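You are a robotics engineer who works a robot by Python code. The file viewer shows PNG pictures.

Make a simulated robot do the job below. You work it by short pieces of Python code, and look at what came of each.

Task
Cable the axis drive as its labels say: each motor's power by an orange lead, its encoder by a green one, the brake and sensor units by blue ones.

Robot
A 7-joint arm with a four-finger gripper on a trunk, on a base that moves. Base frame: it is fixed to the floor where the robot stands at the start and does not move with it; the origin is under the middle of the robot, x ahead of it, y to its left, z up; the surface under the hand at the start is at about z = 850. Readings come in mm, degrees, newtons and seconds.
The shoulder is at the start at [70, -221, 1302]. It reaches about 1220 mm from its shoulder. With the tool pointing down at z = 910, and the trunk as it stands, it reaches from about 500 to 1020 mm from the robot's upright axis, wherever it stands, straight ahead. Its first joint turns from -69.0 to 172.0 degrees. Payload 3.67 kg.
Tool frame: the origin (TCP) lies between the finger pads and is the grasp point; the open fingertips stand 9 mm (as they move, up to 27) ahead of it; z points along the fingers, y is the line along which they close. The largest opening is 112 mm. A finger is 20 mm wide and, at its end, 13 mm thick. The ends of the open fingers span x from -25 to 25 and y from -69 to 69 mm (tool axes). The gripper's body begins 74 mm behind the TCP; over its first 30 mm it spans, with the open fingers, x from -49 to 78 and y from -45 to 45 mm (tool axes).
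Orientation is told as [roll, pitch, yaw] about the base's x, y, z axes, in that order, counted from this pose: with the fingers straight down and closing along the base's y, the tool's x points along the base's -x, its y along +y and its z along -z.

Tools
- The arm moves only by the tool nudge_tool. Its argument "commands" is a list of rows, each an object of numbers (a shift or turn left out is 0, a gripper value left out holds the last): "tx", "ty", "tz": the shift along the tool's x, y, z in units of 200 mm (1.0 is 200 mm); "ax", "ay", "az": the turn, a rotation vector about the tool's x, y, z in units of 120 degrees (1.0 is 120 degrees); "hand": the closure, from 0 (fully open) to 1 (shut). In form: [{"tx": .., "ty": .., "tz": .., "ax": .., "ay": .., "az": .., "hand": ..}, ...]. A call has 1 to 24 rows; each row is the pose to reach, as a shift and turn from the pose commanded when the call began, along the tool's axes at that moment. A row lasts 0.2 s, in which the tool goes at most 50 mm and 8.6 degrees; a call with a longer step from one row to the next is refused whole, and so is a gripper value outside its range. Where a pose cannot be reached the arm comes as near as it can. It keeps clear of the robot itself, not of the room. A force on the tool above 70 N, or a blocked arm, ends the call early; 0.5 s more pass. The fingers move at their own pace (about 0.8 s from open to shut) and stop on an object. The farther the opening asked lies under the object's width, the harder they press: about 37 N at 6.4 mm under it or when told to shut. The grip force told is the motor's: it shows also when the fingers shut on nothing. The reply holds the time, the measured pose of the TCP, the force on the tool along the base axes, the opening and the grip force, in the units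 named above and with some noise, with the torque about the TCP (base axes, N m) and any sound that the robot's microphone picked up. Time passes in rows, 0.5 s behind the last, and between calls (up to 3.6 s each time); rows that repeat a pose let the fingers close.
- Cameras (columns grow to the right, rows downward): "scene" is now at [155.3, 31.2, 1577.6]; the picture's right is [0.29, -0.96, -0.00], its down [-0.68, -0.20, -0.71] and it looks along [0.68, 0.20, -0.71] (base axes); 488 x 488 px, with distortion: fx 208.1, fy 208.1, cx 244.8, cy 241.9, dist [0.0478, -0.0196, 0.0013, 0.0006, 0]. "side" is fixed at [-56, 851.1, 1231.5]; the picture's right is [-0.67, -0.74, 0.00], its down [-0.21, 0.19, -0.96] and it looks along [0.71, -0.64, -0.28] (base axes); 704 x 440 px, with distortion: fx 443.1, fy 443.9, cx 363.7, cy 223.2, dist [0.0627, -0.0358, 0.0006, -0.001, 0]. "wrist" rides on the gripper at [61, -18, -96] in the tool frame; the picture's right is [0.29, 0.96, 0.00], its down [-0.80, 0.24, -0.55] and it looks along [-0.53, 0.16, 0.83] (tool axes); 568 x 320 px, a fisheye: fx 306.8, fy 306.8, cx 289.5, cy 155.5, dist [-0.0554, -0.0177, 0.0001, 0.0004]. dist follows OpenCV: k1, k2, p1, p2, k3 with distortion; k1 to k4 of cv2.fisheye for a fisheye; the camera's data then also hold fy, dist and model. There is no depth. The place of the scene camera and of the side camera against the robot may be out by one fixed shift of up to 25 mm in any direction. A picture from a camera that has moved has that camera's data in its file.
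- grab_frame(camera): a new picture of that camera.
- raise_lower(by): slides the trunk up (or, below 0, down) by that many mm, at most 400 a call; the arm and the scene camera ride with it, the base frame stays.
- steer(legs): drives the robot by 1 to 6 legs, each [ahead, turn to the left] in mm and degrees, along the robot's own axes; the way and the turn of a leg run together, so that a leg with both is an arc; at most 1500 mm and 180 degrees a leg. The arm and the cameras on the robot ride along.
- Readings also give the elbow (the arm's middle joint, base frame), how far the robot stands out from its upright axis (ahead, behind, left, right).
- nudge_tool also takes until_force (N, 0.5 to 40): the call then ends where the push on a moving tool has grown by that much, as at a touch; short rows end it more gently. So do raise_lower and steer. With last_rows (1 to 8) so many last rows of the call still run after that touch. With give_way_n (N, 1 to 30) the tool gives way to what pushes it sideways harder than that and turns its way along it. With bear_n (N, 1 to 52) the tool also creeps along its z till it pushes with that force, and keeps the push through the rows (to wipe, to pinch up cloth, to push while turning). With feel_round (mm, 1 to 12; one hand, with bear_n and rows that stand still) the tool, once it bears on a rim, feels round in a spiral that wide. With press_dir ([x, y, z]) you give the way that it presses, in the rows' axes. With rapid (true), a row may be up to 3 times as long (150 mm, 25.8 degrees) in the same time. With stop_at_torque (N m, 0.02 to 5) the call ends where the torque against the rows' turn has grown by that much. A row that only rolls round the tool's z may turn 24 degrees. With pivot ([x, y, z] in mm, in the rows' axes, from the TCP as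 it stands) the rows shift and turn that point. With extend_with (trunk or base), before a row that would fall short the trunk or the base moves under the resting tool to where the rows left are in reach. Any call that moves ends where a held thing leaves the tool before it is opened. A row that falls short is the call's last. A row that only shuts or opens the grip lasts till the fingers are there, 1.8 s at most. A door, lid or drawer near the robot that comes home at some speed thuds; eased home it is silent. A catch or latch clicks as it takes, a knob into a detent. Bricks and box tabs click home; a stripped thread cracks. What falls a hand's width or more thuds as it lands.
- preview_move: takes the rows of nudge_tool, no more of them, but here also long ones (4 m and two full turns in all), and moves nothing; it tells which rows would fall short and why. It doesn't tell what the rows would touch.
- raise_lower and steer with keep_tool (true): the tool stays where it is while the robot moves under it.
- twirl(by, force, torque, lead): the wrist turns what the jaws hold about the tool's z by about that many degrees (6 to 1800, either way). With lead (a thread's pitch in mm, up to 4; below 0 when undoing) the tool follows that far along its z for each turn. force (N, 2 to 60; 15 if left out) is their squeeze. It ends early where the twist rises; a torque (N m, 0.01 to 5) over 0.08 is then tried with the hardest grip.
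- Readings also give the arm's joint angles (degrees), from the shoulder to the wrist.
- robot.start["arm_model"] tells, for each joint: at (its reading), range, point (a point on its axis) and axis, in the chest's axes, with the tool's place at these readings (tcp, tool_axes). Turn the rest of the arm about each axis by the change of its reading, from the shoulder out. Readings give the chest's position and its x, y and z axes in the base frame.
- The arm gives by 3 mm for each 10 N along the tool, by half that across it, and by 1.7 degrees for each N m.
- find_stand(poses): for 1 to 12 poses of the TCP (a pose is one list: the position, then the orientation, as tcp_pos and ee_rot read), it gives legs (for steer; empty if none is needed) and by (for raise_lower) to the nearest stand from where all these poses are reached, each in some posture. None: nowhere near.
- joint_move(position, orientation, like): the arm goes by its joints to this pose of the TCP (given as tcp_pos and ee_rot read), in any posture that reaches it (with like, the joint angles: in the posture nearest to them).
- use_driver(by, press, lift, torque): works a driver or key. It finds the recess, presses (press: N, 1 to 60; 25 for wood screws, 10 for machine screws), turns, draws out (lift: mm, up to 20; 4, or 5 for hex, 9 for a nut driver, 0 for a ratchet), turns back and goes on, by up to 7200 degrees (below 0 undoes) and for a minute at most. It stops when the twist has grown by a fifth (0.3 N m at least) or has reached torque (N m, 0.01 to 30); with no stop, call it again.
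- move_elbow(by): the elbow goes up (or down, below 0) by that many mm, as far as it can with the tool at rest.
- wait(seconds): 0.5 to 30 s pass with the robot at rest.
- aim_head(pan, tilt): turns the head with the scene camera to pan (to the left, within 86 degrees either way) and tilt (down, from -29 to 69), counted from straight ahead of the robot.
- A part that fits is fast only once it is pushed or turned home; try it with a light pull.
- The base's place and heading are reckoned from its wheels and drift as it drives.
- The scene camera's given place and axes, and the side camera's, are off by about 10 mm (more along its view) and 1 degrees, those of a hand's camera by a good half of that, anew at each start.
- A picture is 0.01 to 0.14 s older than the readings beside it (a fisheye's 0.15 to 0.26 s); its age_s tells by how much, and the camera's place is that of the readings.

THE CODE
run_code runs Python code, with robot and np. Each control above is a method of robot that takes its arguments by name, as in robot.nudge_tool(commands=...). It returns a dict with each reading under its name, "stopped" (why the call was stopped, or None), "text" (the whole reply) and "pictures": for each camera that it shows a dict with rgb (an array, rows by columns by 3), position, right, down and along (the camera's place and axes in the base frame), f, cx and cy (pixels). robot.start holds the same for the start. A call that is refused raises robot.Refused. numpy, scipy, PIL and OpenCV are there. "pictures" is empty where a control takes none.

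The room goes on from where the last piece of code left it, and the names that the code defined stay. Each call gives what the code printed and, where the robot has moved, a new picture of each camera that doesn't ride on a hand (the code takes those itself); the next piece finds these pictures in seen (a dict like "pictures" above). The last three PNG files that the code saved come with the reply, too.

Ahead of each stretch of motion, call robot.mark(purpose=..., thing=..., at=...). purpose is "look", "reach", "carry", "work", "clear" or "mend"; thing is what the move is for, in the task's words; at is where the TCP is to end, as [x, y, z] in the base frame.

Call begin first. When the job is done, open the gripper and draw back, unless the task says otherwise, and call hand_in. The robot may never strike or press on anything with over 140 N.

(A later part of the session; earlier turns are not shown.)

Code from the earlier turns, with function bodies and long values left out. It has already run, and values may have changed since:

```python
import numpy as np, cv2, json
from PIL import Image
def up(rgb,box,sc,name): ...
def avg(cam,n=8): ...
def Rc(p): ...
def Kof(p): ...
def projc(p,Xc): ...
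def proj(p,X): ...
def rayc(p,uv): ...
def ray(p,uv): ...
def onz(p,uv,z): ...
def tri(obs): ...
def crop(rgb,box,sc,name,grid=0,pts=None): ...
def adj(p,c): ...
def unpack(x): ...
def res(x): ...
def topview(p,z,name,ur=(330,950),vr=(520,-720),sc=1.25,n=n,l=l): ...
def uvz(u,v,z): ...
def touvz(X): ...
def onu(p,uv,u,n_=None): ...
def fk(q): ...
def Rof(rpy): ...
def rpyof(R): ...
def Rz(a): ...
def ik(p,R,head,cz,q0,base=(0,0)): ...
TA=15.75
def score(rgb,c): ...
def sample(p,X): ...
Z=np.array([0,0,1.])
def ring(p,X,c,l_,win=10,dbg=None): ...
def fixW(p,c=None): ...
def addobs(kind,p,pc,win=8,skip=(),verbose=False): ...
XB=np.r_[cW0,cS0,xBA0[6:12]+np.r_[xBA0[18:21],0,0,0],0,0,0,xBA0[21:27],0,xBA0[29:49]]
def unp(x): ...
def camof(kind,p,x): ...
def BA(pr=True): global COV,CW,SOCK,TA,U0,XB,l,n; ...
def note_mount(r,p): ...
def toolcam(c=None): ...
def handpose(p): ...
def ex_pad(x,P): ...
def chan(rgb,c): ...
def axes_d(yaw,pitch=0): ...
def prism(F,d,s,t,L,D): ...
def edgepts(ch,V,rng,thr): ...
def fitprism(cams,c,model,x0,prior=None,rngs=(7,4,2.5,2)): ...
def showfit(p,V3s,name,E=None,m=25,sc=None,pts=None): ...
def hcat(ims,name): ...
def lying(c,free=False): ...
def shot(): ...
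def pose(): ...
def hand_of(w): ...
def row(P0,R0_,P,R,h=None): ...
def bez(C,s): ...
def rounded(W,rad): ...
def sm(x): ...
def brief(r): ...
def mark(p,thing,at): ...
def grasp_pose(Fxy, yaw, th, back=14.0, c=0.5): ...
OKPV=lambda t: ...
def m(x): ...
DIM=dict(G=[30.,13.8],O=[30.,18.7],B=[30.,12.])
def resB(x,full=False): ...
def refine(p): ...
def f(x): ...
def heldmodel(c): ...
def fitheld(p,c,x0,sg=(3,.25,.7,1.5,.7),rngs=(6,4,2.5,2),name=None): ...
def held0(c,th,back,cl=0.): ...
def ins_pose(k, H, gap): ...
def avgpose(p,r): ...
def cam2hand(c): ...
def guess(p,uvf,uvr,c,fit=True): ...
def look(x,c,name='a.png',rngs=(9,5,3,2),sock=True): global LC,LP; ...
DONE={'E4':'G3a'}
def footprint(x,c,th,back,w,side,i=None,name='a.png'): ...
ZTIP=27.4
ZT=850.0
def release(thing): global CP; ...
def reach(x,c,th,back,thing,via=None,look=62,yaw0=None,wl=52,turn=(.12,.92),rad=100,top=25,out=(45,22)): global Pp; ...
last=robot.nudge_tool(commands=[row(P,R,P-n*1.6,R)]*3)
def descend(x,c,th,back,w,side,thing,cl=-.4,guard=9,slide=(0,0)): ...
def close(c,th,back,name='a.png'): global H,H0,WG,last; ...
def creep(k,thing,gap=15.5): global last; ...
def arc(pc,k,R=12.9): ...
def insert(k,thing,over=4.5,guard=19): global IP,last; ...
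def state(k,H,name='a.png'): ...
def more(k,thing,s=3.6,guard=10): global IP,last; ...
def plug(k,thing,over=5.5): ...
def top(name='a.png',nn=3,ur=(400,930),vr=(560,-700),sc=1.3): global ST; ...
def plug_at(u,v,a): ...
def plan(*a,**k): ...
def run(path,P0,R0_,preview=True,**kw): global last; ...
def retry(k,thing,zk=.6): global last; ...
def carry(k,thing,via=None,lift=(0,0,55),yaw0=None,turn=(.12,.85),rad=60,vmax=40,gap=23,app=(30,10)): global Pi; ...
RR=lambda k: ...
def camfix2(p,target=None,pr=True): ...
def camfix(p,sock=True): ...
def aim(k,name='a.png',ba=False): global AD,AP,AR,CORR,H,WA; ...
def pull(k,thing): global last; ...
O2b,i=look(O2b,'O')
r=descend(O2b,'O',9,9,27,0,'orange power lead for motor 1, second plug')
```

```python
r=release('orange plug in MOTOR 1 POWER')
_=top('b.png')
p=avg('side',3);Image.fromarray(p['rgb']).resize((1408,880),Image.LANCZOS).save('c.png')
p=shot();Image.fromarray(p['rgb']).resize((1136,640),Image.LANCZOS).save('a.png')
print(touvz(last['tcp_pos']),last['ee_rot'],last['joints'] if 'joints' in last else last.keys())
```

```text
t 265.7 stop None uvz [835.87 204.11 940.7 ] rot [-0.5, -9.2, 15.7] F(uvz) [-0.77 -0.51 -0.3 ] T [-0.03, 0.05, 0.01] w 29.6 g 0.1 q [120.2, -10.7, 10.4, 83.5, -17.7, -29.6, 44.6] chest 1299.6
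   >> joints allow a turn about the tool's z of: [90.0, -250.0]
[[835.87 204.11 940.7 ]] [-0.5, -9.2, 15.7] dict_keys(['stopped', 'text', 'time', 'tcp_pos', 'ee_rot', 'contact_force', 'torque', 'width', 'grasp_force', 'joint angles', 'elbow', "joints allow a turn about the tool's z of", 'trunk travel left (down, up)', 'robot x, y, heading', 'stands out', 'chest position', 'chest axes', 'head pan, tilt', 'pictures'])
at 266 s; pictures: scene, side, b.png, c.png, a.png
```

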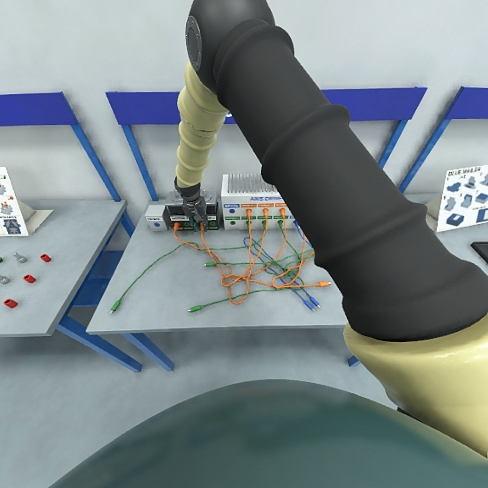

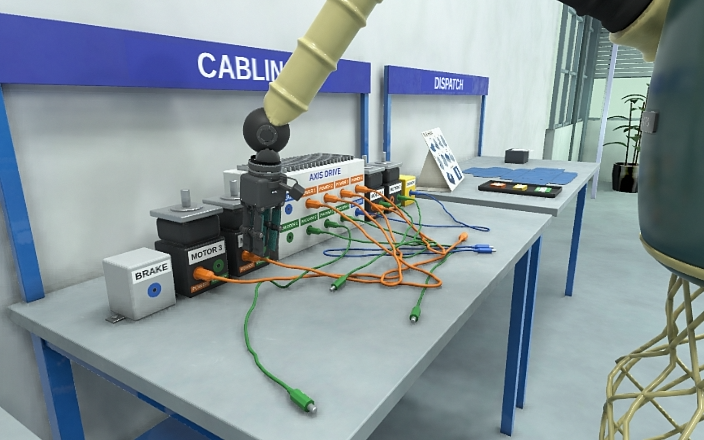

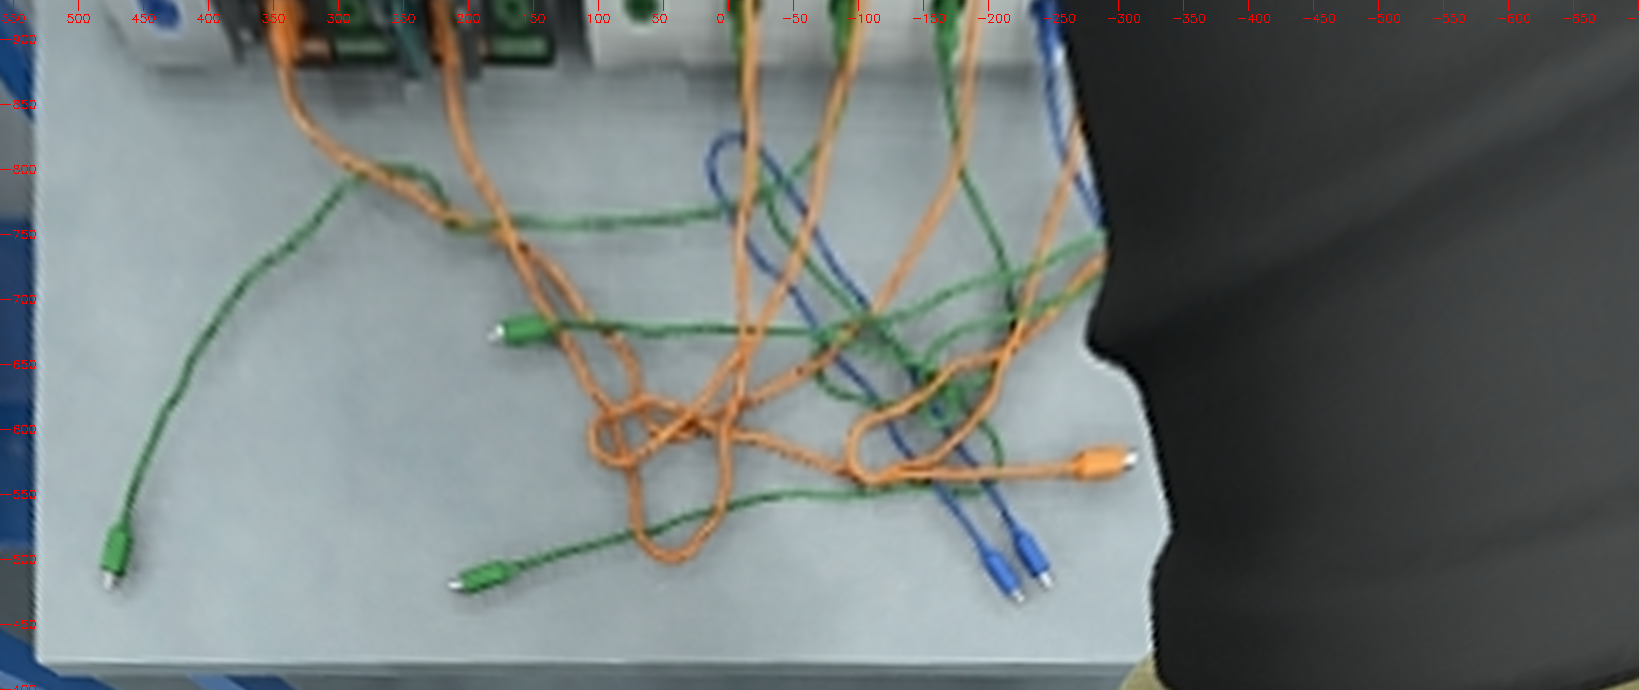

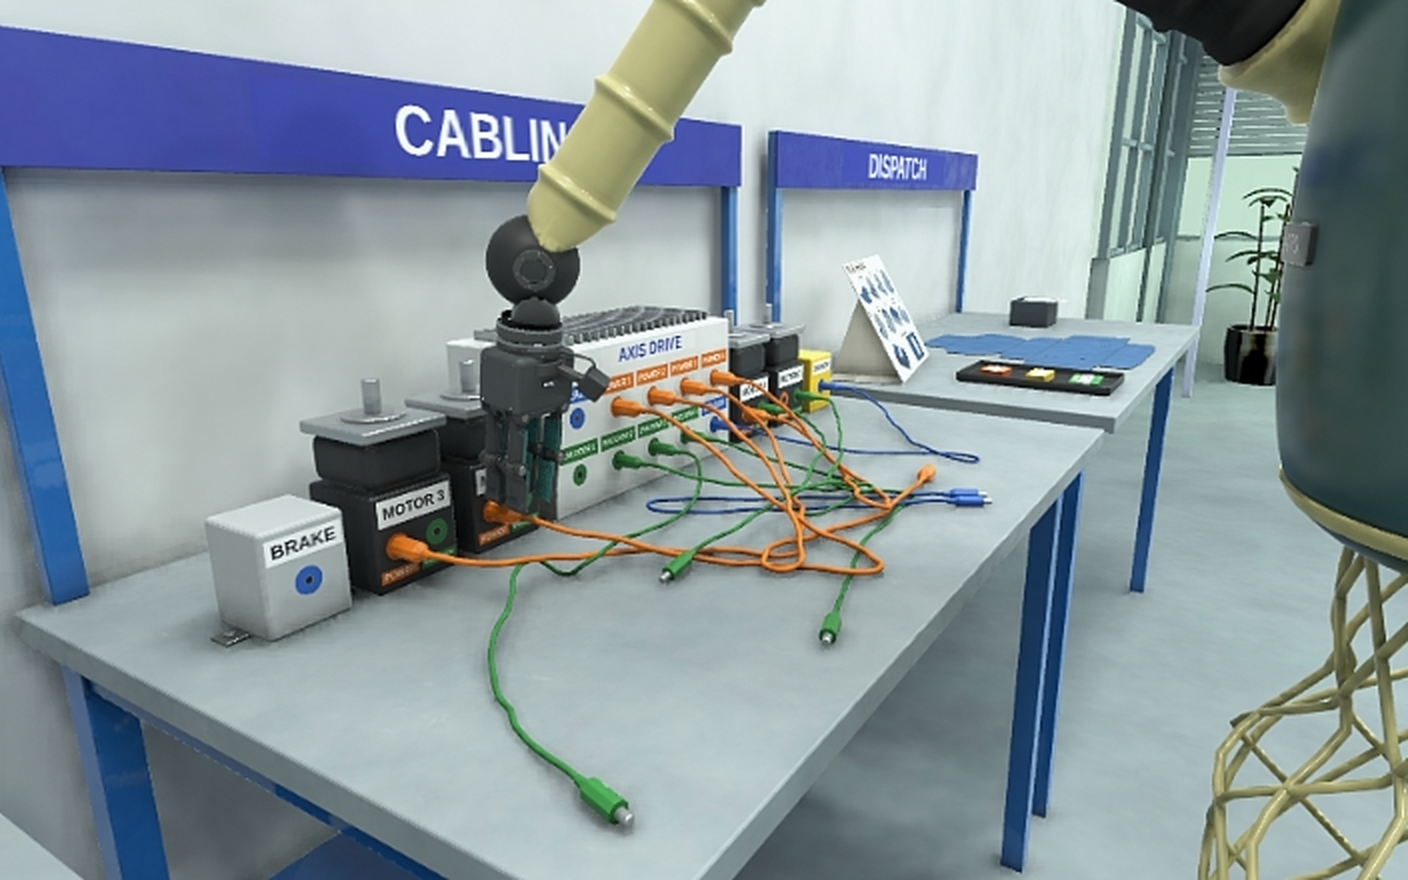

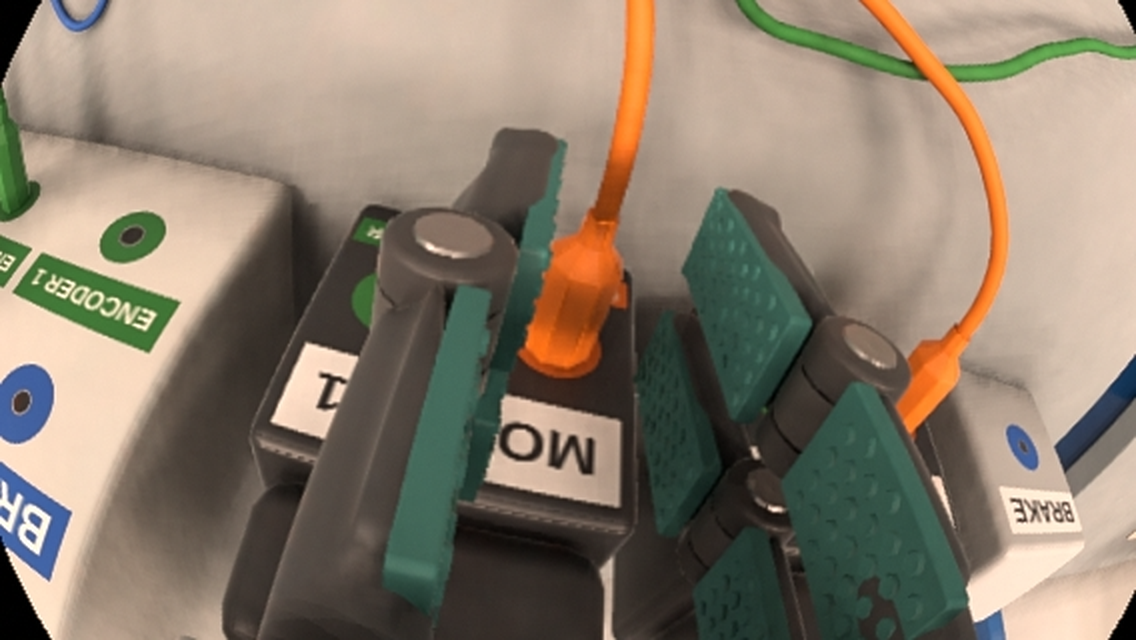

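```python
p=avg('side',6);Dc=adj(p,XB[12:18])
crop(p['rgb'],(300,240,450,330),9,'a.png',10)
_=top('b.png',nn=5,ur=(560,820),vr=(280,-120),sc=4)
import inspect
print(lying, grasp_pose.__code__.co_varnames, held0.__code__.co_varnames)
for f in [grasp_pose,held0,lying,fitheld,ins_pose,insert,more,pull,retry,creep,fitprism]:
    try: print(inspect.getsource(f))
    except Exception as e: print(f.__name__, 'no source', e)
print(DIM,ZTIP)
```

```text
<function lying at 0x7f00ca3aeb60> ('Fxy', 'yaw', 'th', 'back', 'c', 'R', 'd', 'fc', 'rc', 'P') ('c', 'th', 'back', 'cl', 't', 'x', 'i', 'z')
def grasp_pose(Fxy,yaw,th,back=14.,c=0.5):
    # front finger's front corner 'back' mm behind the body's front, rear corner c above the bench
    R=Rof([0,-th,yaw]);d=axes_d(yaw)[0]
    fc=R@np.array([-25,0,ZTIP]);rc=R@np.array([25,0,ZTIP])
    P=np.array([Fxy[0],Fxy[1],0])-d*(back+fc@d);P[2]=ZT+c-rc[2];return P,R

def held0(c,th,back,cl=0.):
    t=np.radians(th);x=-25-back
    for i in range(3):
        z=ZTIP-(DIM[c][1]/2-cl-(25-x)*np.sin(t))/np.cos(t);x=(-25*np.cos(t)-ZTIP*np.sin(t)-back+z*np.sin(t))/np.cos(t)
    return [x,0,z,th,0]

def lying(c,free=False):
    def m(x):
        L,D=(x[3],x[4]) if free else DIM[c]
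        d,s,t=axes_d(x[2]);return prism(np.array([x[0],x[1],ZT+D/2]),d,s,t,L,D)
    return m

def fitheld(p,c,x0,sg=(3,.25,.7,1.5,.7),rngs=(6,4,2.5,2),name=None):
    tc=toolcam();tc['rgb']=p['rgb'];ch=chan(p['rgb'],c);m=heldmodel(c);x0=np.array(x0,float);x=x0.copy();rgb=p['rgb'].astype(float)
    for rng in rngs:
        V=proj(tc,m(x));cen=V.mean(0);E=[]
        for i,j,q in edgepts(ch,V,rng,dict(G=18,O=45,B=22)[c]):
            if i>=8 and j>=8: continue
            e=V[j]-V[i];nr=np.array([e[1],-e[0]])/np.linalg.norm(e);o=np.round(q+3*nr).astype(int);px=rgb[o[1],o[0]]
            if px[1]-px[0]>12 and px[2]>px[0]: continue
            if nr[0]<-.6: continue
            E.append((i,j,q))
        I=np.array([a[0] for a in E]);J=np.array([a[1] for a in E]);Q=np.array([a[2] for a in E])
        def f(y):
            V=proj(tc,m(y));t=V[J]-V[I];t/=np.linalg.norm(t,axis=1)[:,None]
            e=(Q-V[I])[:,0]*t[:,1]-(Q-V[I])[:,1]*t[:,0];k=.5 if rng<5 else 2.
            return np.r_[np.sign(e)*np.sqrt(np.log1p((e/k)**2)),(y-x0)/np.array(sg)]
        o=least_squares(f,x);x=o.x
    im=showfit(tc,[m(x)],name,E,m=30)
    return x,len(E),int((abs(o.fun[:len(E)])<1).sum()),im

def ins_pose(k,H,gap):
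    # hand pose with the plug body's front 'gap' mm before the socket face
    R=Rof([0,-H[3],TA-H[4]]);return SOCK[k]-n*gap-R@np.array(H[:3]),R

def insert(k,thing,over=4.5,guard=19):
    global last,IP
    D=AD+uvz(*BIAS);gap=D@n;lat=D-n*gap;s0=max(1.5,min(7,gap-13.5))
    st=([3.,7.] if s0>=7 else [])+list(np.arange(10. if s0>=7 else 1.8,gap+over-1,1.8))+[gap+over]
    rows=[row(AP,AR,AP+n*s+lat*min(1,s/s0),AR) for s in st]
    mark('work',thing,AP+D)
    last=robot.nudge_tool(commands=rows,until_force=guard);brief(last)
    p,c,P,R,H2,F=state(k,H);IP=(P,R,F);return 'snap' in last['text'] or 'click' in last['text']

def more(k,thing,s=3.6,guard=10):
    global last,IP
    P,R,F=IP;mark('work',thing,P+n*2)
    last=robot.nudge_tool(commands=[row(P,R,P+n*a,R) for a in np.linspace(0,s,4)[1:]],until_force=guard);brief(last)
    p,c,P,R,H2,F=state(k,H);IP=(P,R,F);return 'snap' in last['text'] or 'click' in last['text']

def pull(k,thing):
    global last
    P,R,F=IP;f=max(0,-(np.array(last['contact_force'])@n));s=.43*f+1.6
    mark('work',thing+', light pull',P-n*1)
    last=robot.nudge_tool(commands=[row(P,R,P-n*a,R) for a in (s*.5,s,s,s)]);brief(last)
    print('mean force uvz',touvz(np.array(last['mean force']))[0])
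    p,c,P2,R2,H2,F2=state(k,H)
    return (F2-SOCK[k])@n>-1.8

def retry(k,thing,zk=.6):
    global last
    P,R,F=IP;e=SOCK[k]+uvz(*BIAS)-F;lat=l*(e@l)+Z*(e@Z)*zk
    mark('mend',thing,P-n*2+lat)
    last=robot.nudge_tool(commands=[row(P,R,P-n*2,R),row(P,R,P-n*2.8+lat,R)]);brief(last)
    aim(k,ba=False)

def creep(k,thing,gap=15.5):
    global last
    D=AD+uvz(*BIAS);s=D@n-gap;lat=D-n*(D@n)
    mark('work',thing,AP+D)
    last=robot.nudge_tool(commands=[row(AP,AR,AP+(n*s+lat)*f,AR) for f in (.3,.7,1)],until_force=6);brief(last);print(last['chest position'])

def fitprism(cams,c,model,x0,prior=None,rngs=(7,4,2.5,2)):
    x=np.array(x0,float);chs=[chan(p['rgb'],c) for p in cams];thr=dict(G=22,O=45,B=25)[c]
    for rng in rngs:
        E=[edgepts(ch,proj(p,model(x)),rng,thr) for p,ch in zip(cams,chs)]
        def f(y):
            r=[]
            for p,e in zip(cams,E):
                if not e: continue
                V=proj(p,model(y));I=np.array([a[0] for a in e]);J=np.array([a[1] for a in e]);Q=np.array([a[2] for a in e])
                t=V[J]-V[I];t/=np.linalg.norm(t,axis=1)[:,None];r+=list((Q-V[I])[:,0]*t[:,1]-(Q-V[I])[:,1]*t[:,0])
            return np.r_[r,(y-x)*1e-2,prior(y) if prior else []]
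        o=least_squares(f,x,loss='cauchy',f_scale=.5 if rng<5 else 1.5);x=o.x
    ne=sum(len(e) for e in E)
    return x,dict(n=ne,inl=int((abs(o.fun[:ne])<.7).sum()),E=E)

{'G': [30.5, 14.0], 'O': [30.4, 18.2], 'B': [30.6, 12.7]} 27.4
at 266 s; pictures: a.png, b.png
```

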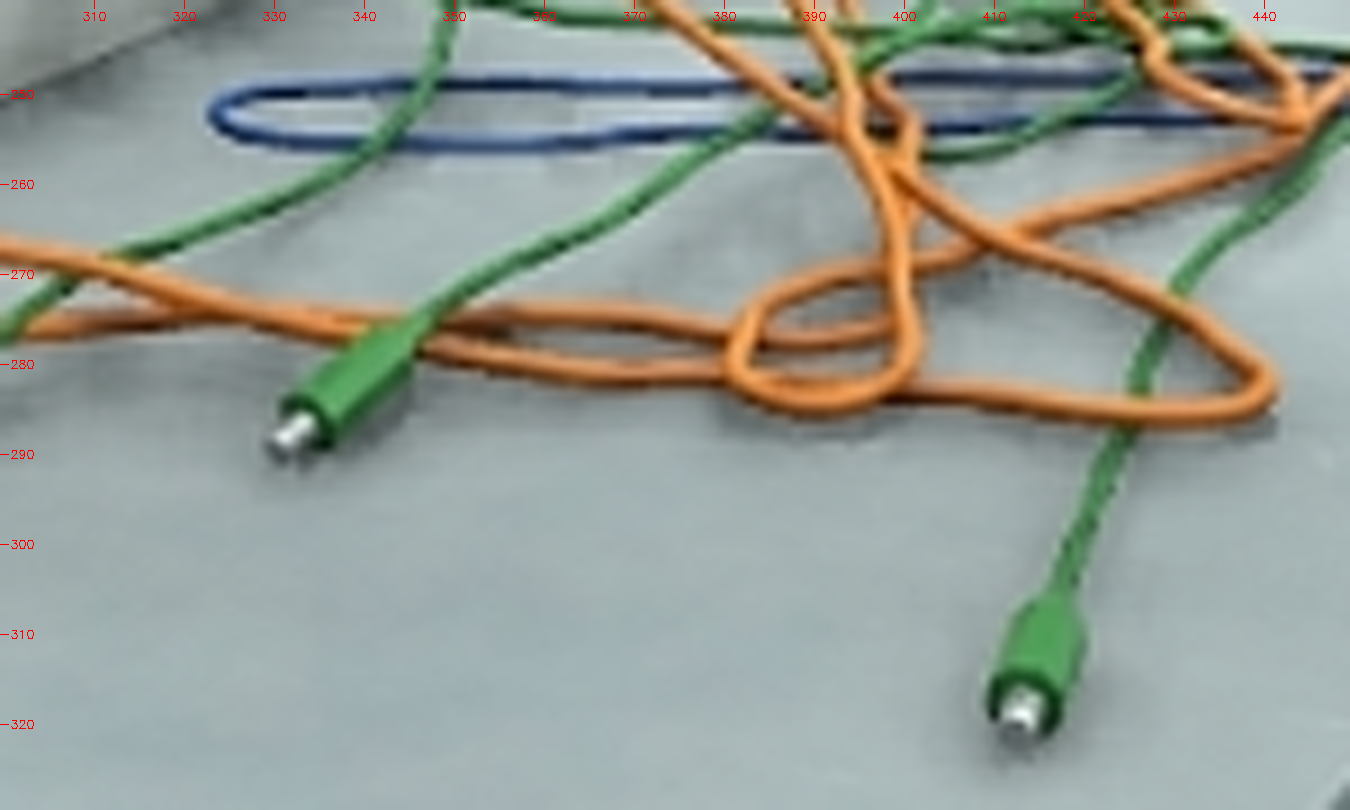

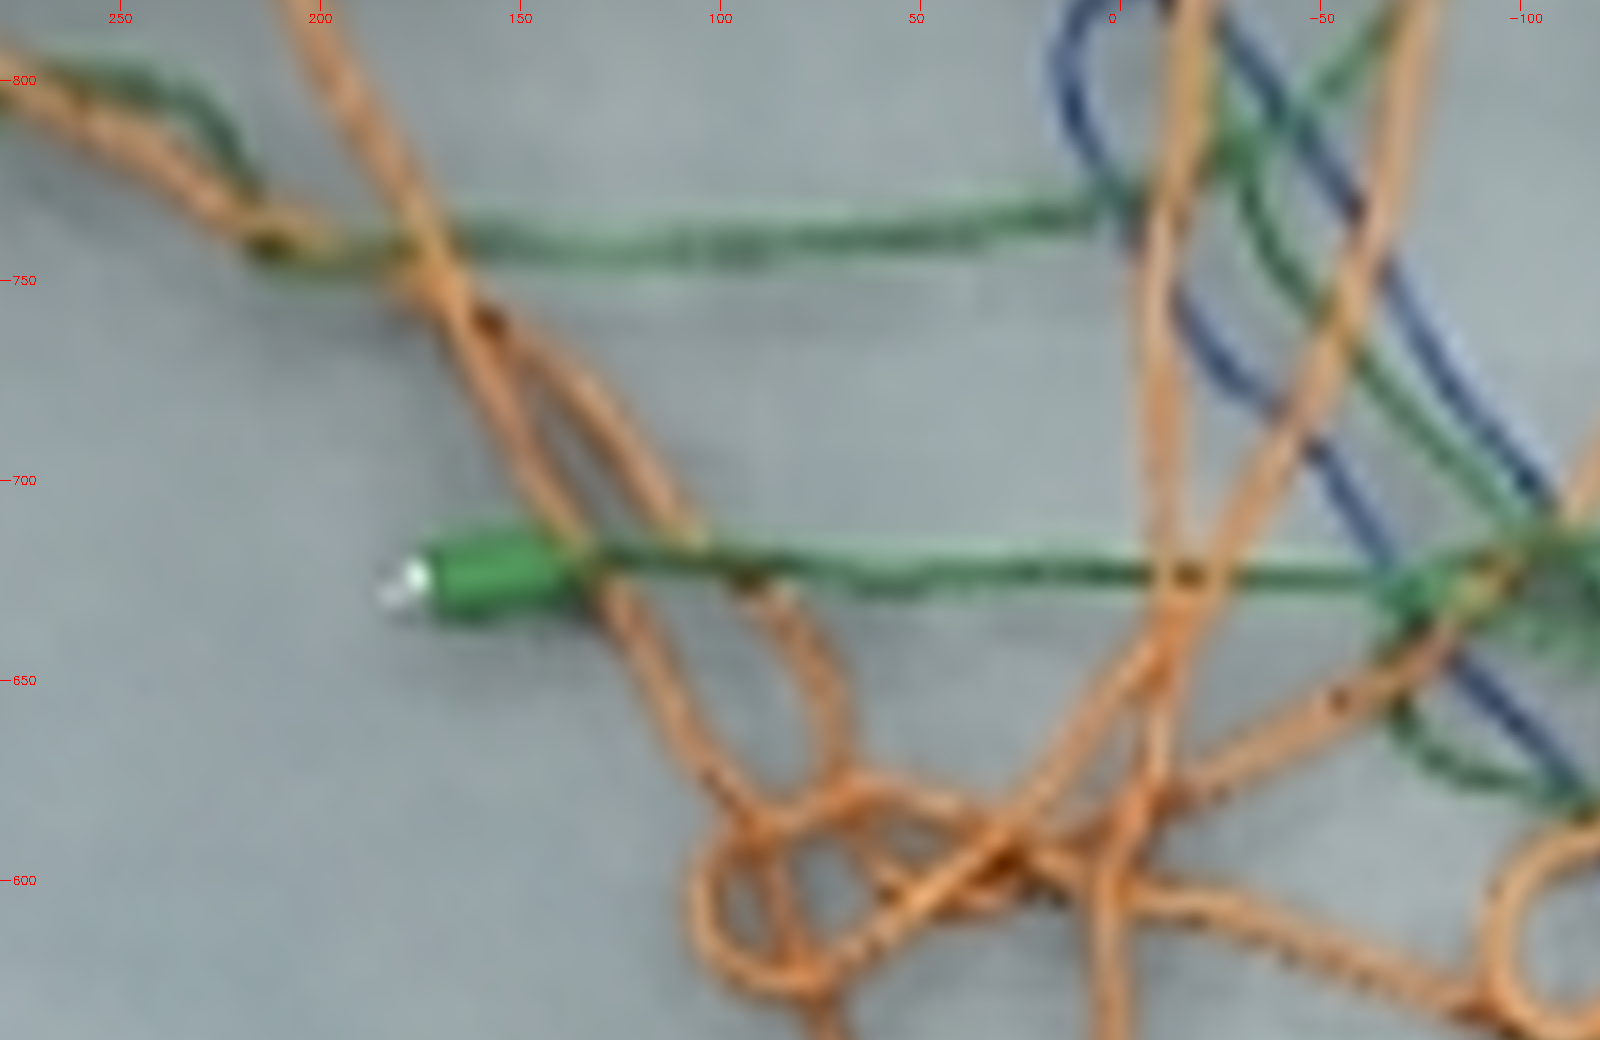

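```python
x=plug_at(675,172,93)
r=reach(x,'G',7,12,'green lead for ENCODER 1',out=(45,18),top=18)
p=shot();LP=p;LC=camfix(p,True)
def tilted(c):
    L,D=DIM[c]
    def m(x):
        d,s,t=axes_d(x[2]);a=np.radians(x[3]);d2=d*np.cos(a)-Z*np.sin(a);t2=Z*np.cos(a)+d*np.sin(a)
        return prism(np.array([x[0],x[1],ZT+D/2*np.cos(a)+x[4]]),d2,s,t2,L,D)
    return m
x2,i=fitprism([LC],'G',tilted('G'),np.r_[x,8,0],prior=lambda y:[(y[3]-8)/8,y[4]/.7],rngs=(9,5,3,2))
print(touvz([x2[0],x2[1],0]),x2[2]-TA,x2[3:],i['n'],i['inl'])
footprint(x2[:3],'G',7,12,23,0)
showfit(LC,[tilted('G')(x2)],'b.png',i['E'][0],m=40)
```

```text
t 269.4 stop None uvz [678.12 132.74 943.  ] rot [0.1, -7.5, 108.7] F(uvz) [-0.06 -0.6   0.1 ] T [0.03, 0.0, 0.0] w 51.8 g 0.0 q [123.3, 11.5, 26.1, 108.9, -53.6, -26.0, -21.7] chest 1299.9
   >> joints allow a turn about the tool's z of: [230.0, -160.0]
rings [('UB', 122), ('M3E', 141), ('M1E', 91)] corr [-0.02 -1.52  0.97 -0.02 -0.06  0.08] off [0. 0.]
[[674.22 174.68   0.  ]] 87.64013470911677 [ 9.81 -3.58] 74 73
at 269 s; pictures: scene, side, a.png, b.png
```

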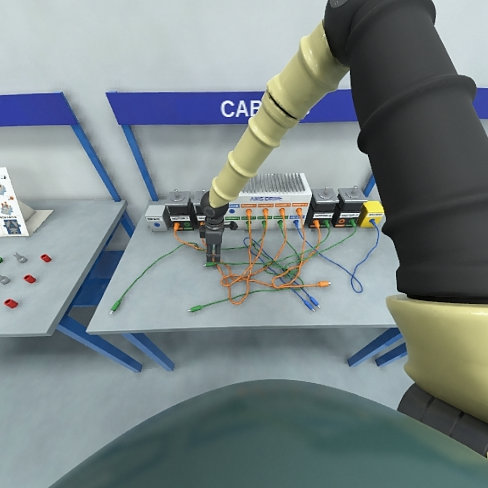

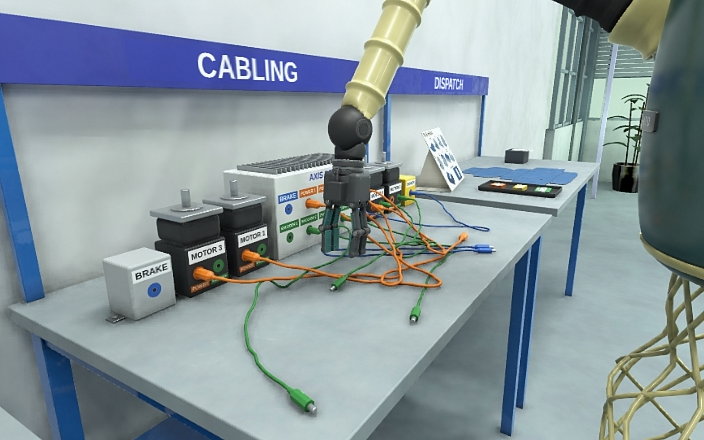

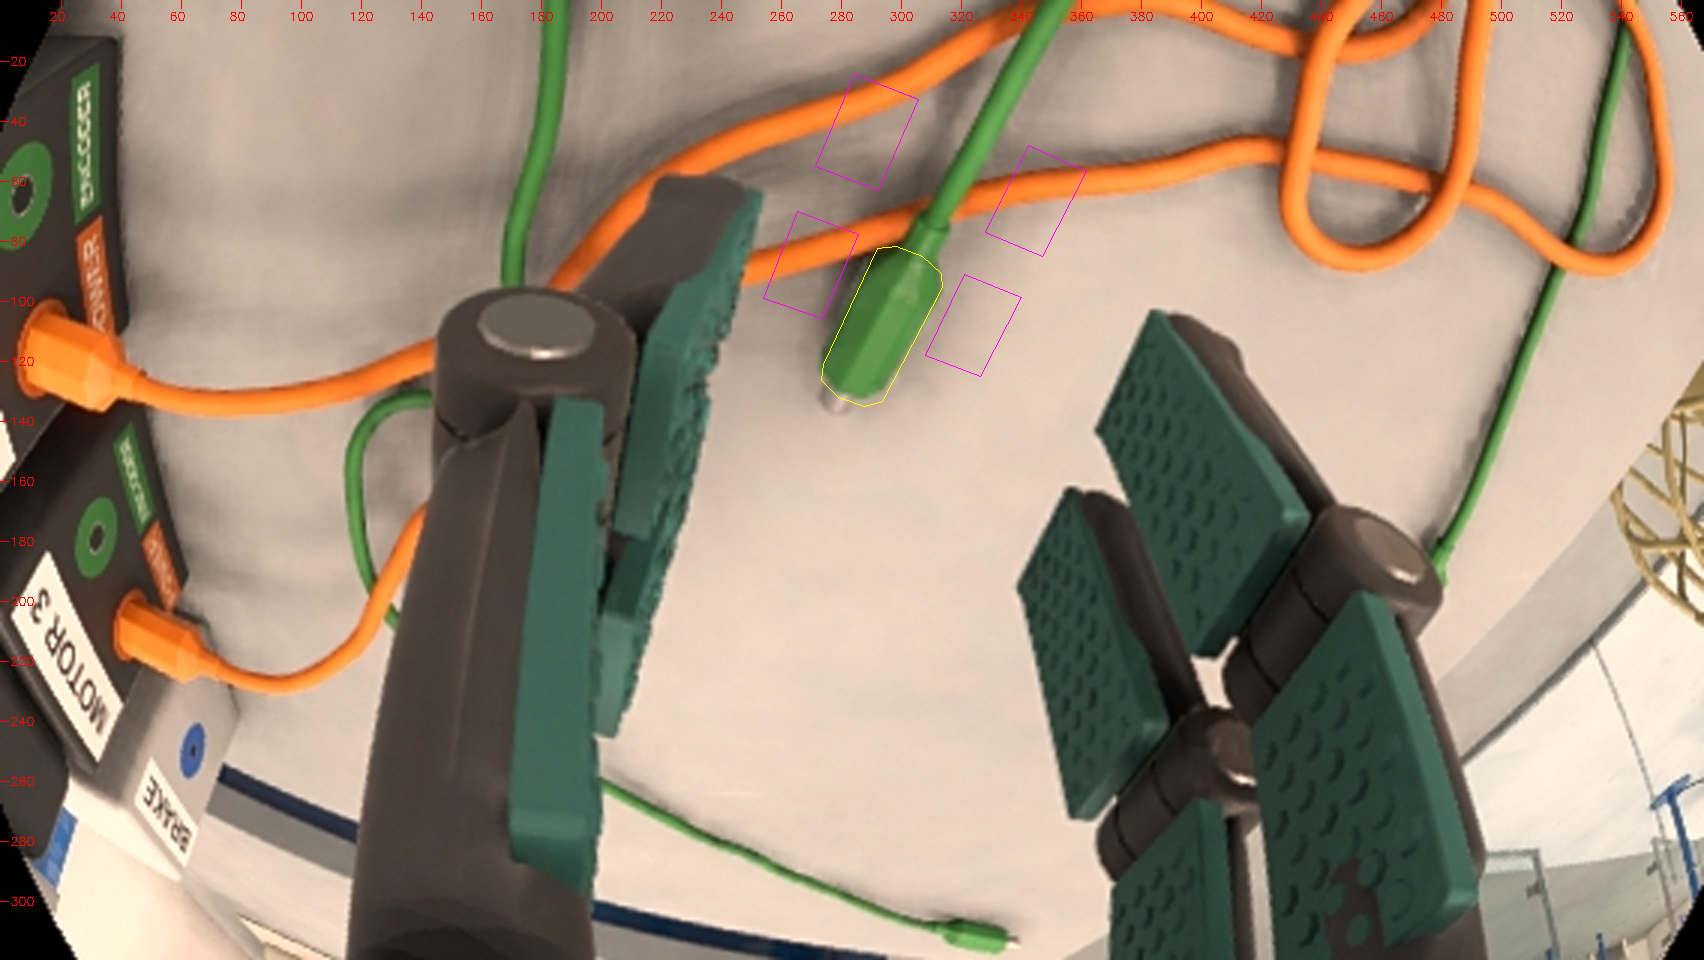

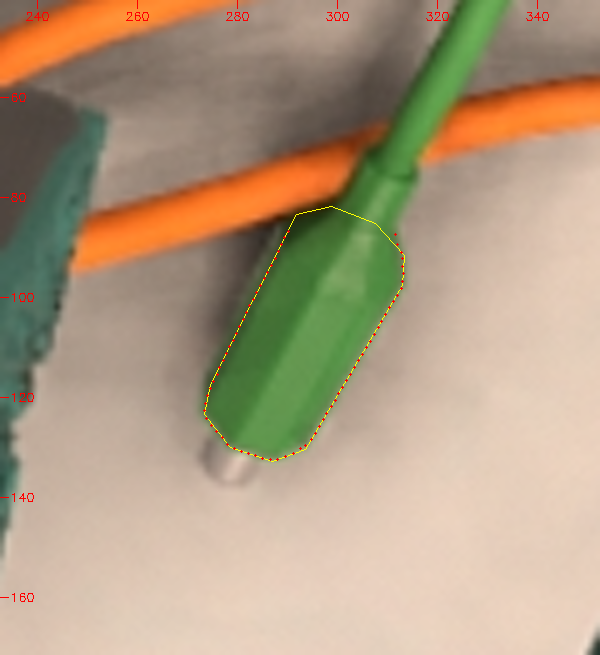

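```python
x3,i=fitprism([LC],'G',tilted('G'),np.r_[x2[:3],9,0],prior=lambda y:[(y[3]-8)/8,y[4]/.02],rngs=(3,2,2))
print(touvz([x3[0],x3[1],0]),x3[2]-TA,x3[3:],i['n'],i['inl'])
x=x3[:3].copy()
d,s,t=axes_d(x[2])
for uv in [(250,90),(280,78),(310,68),(340,62),(360,60)]:
    for h in (4,10):
        X=onz(LC,[uv],ZT+h)[0];e=X-np.r_[x[:2],X[2]];print(uv,h,round(-e@d,1),round(e@s,1))
```

```text
[[674.79 171.98   0.  ]] 88.53281274796899 [11.85 -0.  ] 74 69
(250, 90) 4 13.6 -27.6
(250, 90) 10 17.0 -27.8
(280, 78) 4 27.9 -13.4
(280, 78) 10 30.8 -14.0
(310, 68) 4 40.7 0.4
(310, 68) 10 43.2 -0.8
(340, 62) 4 51.3 14.8
(340, 62) 10 53.3 13.1
(360, 60) 4 57.4 24.9
(360, 60) 10 59.2 22.8
at 269 s; pictures: none, as the robot has not moved
```

```python
def descend(x,c,th,back,w,side,thing,cl=-.4,guard=9,slide=(0,0)):
    P0,Rn=cam2hand(LC);Pg,Rg=grasp_pose(x[:2],x[2],th,back=back,c=cl);Pg=Pg+Rg[:,1]*side
    d,s,t=axes_d(x[2]);off=d*slide[0]+s*slide[1];L=np.linalg.norm(off);sl=L>0
    h=P0[2]-Pg[2];zs=[z for z in np.arange(h-5,7,-5.)]+([5,2.5,1.3] if sl else [5,2.2,0]);path=[];e0=rpyof(Rn);e1=np.array([0,-th,x[2]]);e0[2]+=360*np.round((e1[2]-e0[2])/360)
    for z in zs:
        f=sm((h-z)/(h-26));P=P0+(Pg+off-P0)*f;P[2]=Pg[2]+z;path.append((P,Rof(e0+(e1-e0)*f),hand_of(last['width']+(w-last['width'])*min(1,(h-z)/(h-36)))))
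    if sl:
        m=min(int(np.ceil(L/4)),24-len(path))
        for j in range(1,m+1): path.append((Pg+off*(1-j/m)+Z*(1.3 if j<m else 0),Rg,hand_of(w)))
    mark('reach',thing,Pg);r=run(path,P0,Rn,until_force=guard);print('z err',r['tcp_pos'][2]-Pg[2]);return r
r=descend(x,'G',7,12,23,0,'green lead for ENCODER 1',cl=-.4,slide=(50,0))
p=shot();Image.fromarray(p['rgb']).resize((1704,960),Image.LANCZOS).save('a.png')
H0=np.array(held0('G',7,12));Ht,ne,ni,im=fitheld(p,'G',H0,sg=(6,3,3,6,6),rngs=(14,8,4,2.5,2),name='b.png');print(Ht,H0,ne,ni)
crop(avg('side',4)['rgb'],(280,220,430,320),8,'c.png',10)
```

```text
t 275.8 stop None uvz [674.99 133.4  880.  ] rot [-0.2, -7.0, 104.1] F(uvz) [-0.28  2.36  3.2 ] T [-0.03, 0.03, 0.06] w 22.5 g 0.2 q [118.9, 6.5, 22.1, 107.0, -55.5, -19.5, -14.2] chest 1299.8
   >> joints allow a turn about the tool's z of: [250.0, -170.0]
z err 0.15750185989907095
[-33.32  -0.06  28.03  12.44   0.9 ] [-37.02   0.    27.96   7.     0.  ] 39 39
at 276 s; pictures: scene, side, a.png, b.png, c.png
```

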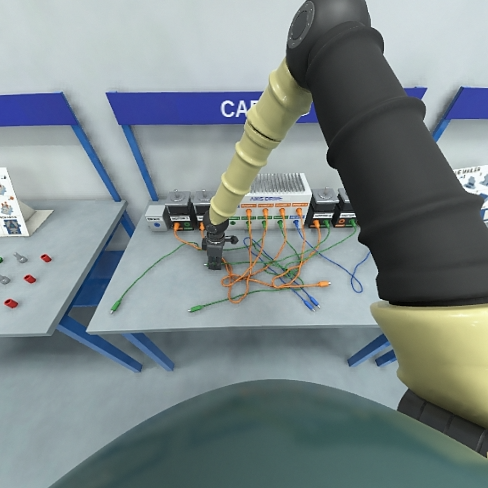

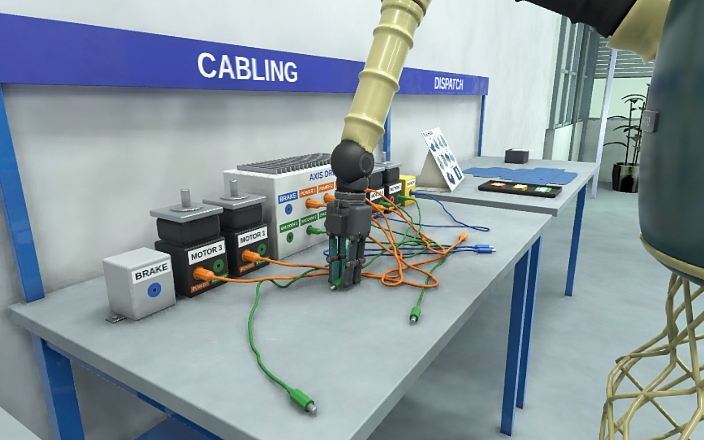

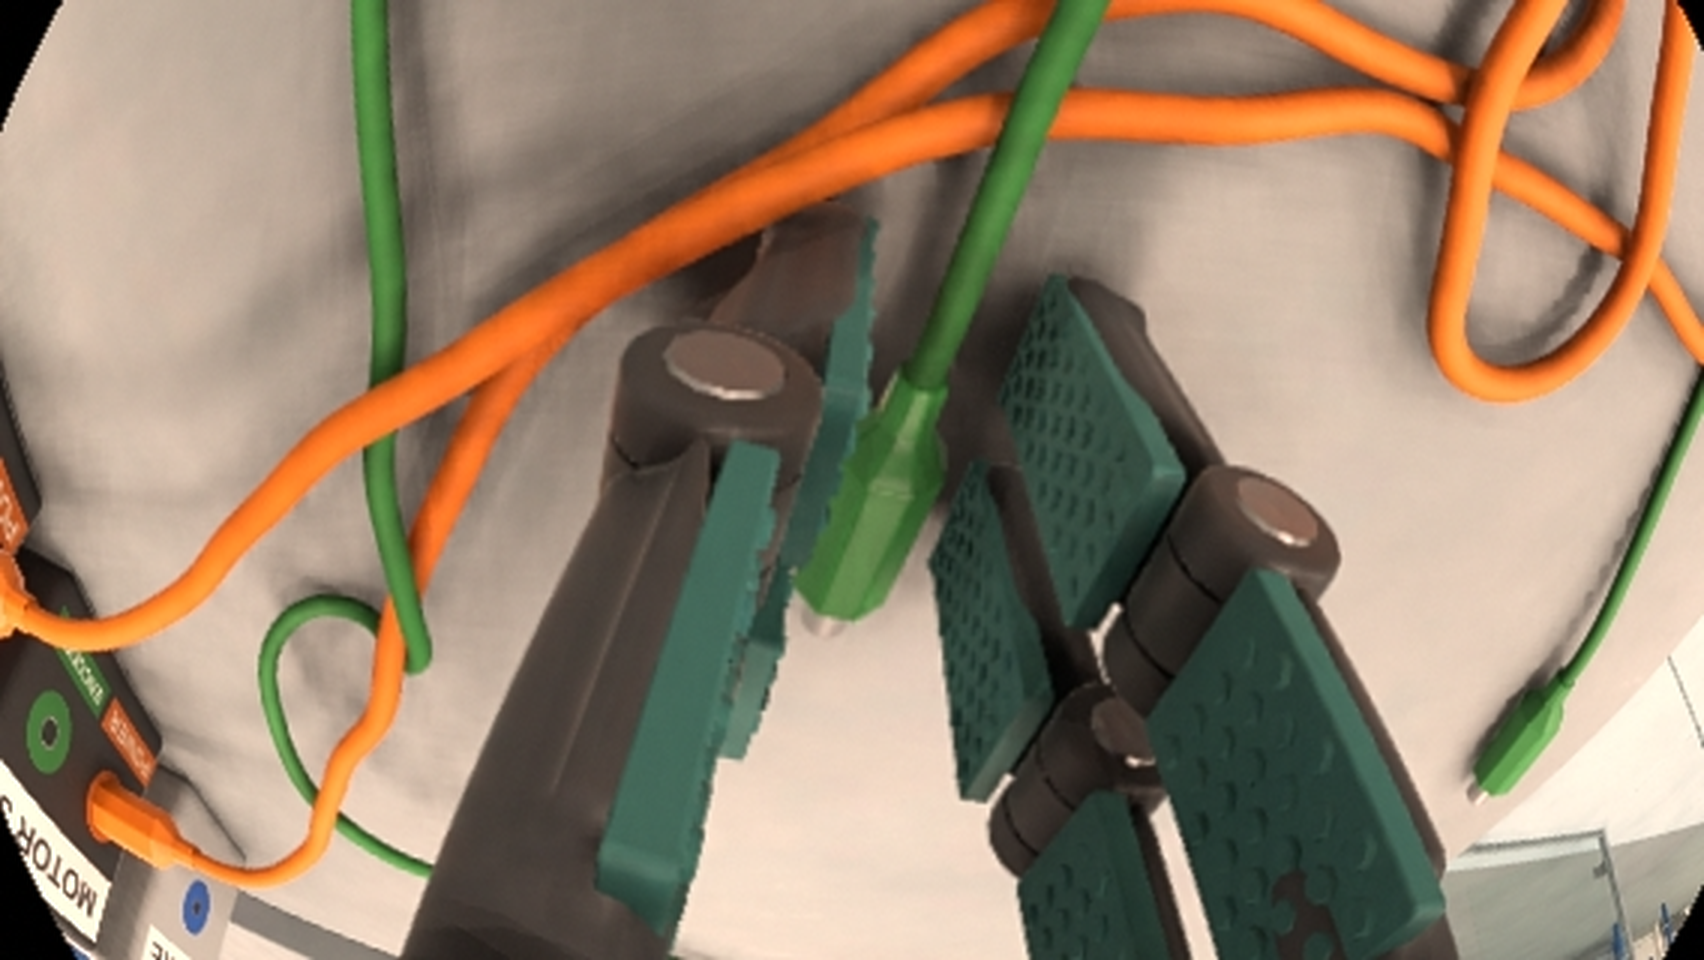

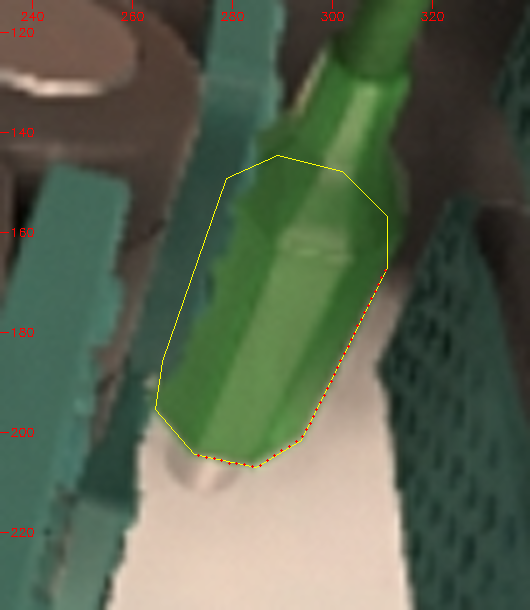

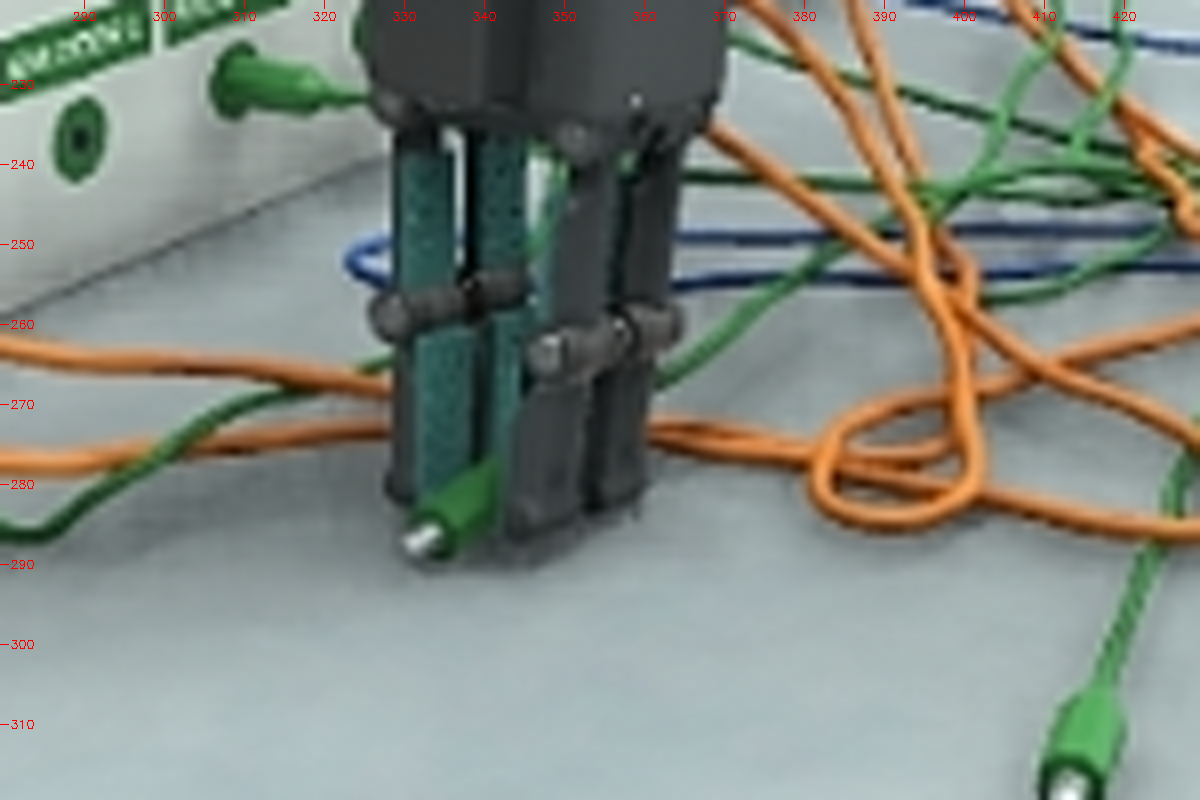

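```python
mark('reach','green lead for ENCODER 1',np.array(last['tcp_pos']))
last=robot.nudge_tool(commands=[dict(hand=1.0)]);brief(last)
WG=shot()
for th0 in (8,12,16):
    Ht,ne,ni,im=fitheld(WG,'G',[-33.3,0,28,th0,0],sg=(4,.25,.6,6,.35));print(Ht,ne,ni)
hcat([crop(WG['rgb'],(200,40,400,240),4,None,20),im],'a.png')
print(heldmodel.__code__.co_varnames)
import inspect
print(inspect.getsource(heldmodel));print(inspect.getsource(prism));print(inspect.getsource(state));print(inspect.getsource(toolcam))
```

```text
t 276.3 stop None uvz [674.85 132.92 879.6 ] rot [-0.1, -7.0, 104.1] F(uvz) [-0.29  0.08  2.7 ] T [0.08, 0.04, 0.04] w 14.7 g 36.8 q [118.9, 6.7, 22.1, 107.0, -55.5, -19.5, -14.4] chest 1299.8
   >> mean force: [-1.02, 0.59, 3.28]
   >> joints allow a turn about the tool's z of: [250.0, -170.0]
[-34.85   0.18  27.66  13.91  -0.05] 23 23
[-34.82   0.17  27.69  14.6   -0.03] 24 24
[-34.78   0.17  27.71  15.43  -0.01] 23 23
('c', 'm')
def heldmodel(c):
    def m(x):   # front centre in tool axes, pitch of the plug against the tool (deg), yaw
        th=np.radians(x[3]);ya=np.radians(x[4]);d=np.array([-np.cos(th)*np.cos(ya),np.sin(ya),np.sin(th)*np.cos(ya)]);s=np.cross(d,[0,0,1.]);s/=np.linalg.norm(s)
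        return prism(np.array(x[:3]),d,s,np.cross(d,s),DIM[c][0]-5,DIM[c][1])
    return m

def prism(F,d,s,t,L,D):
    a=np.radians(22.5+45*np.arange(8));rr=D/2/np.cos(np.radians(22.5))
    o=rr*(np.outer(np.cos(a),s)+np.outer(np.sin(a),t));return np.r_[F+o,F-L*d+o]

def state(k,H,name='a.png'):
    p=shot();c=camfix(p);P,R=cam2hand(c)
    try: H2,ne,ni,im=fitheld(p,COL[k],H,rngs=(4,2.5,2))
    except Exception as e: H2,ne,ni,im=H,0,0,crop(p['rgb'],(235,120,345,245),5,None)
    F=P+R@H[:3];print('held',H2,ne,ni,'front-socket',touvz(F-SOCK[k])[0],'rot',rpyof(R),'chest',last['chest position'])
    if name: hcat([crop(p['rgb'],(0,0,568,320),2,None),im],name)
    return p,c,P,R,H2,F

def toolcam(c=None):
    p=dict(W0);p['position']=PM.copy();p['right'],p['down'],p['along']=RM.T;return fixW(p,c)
at 276 s; pictures: scene, side, a.png
```

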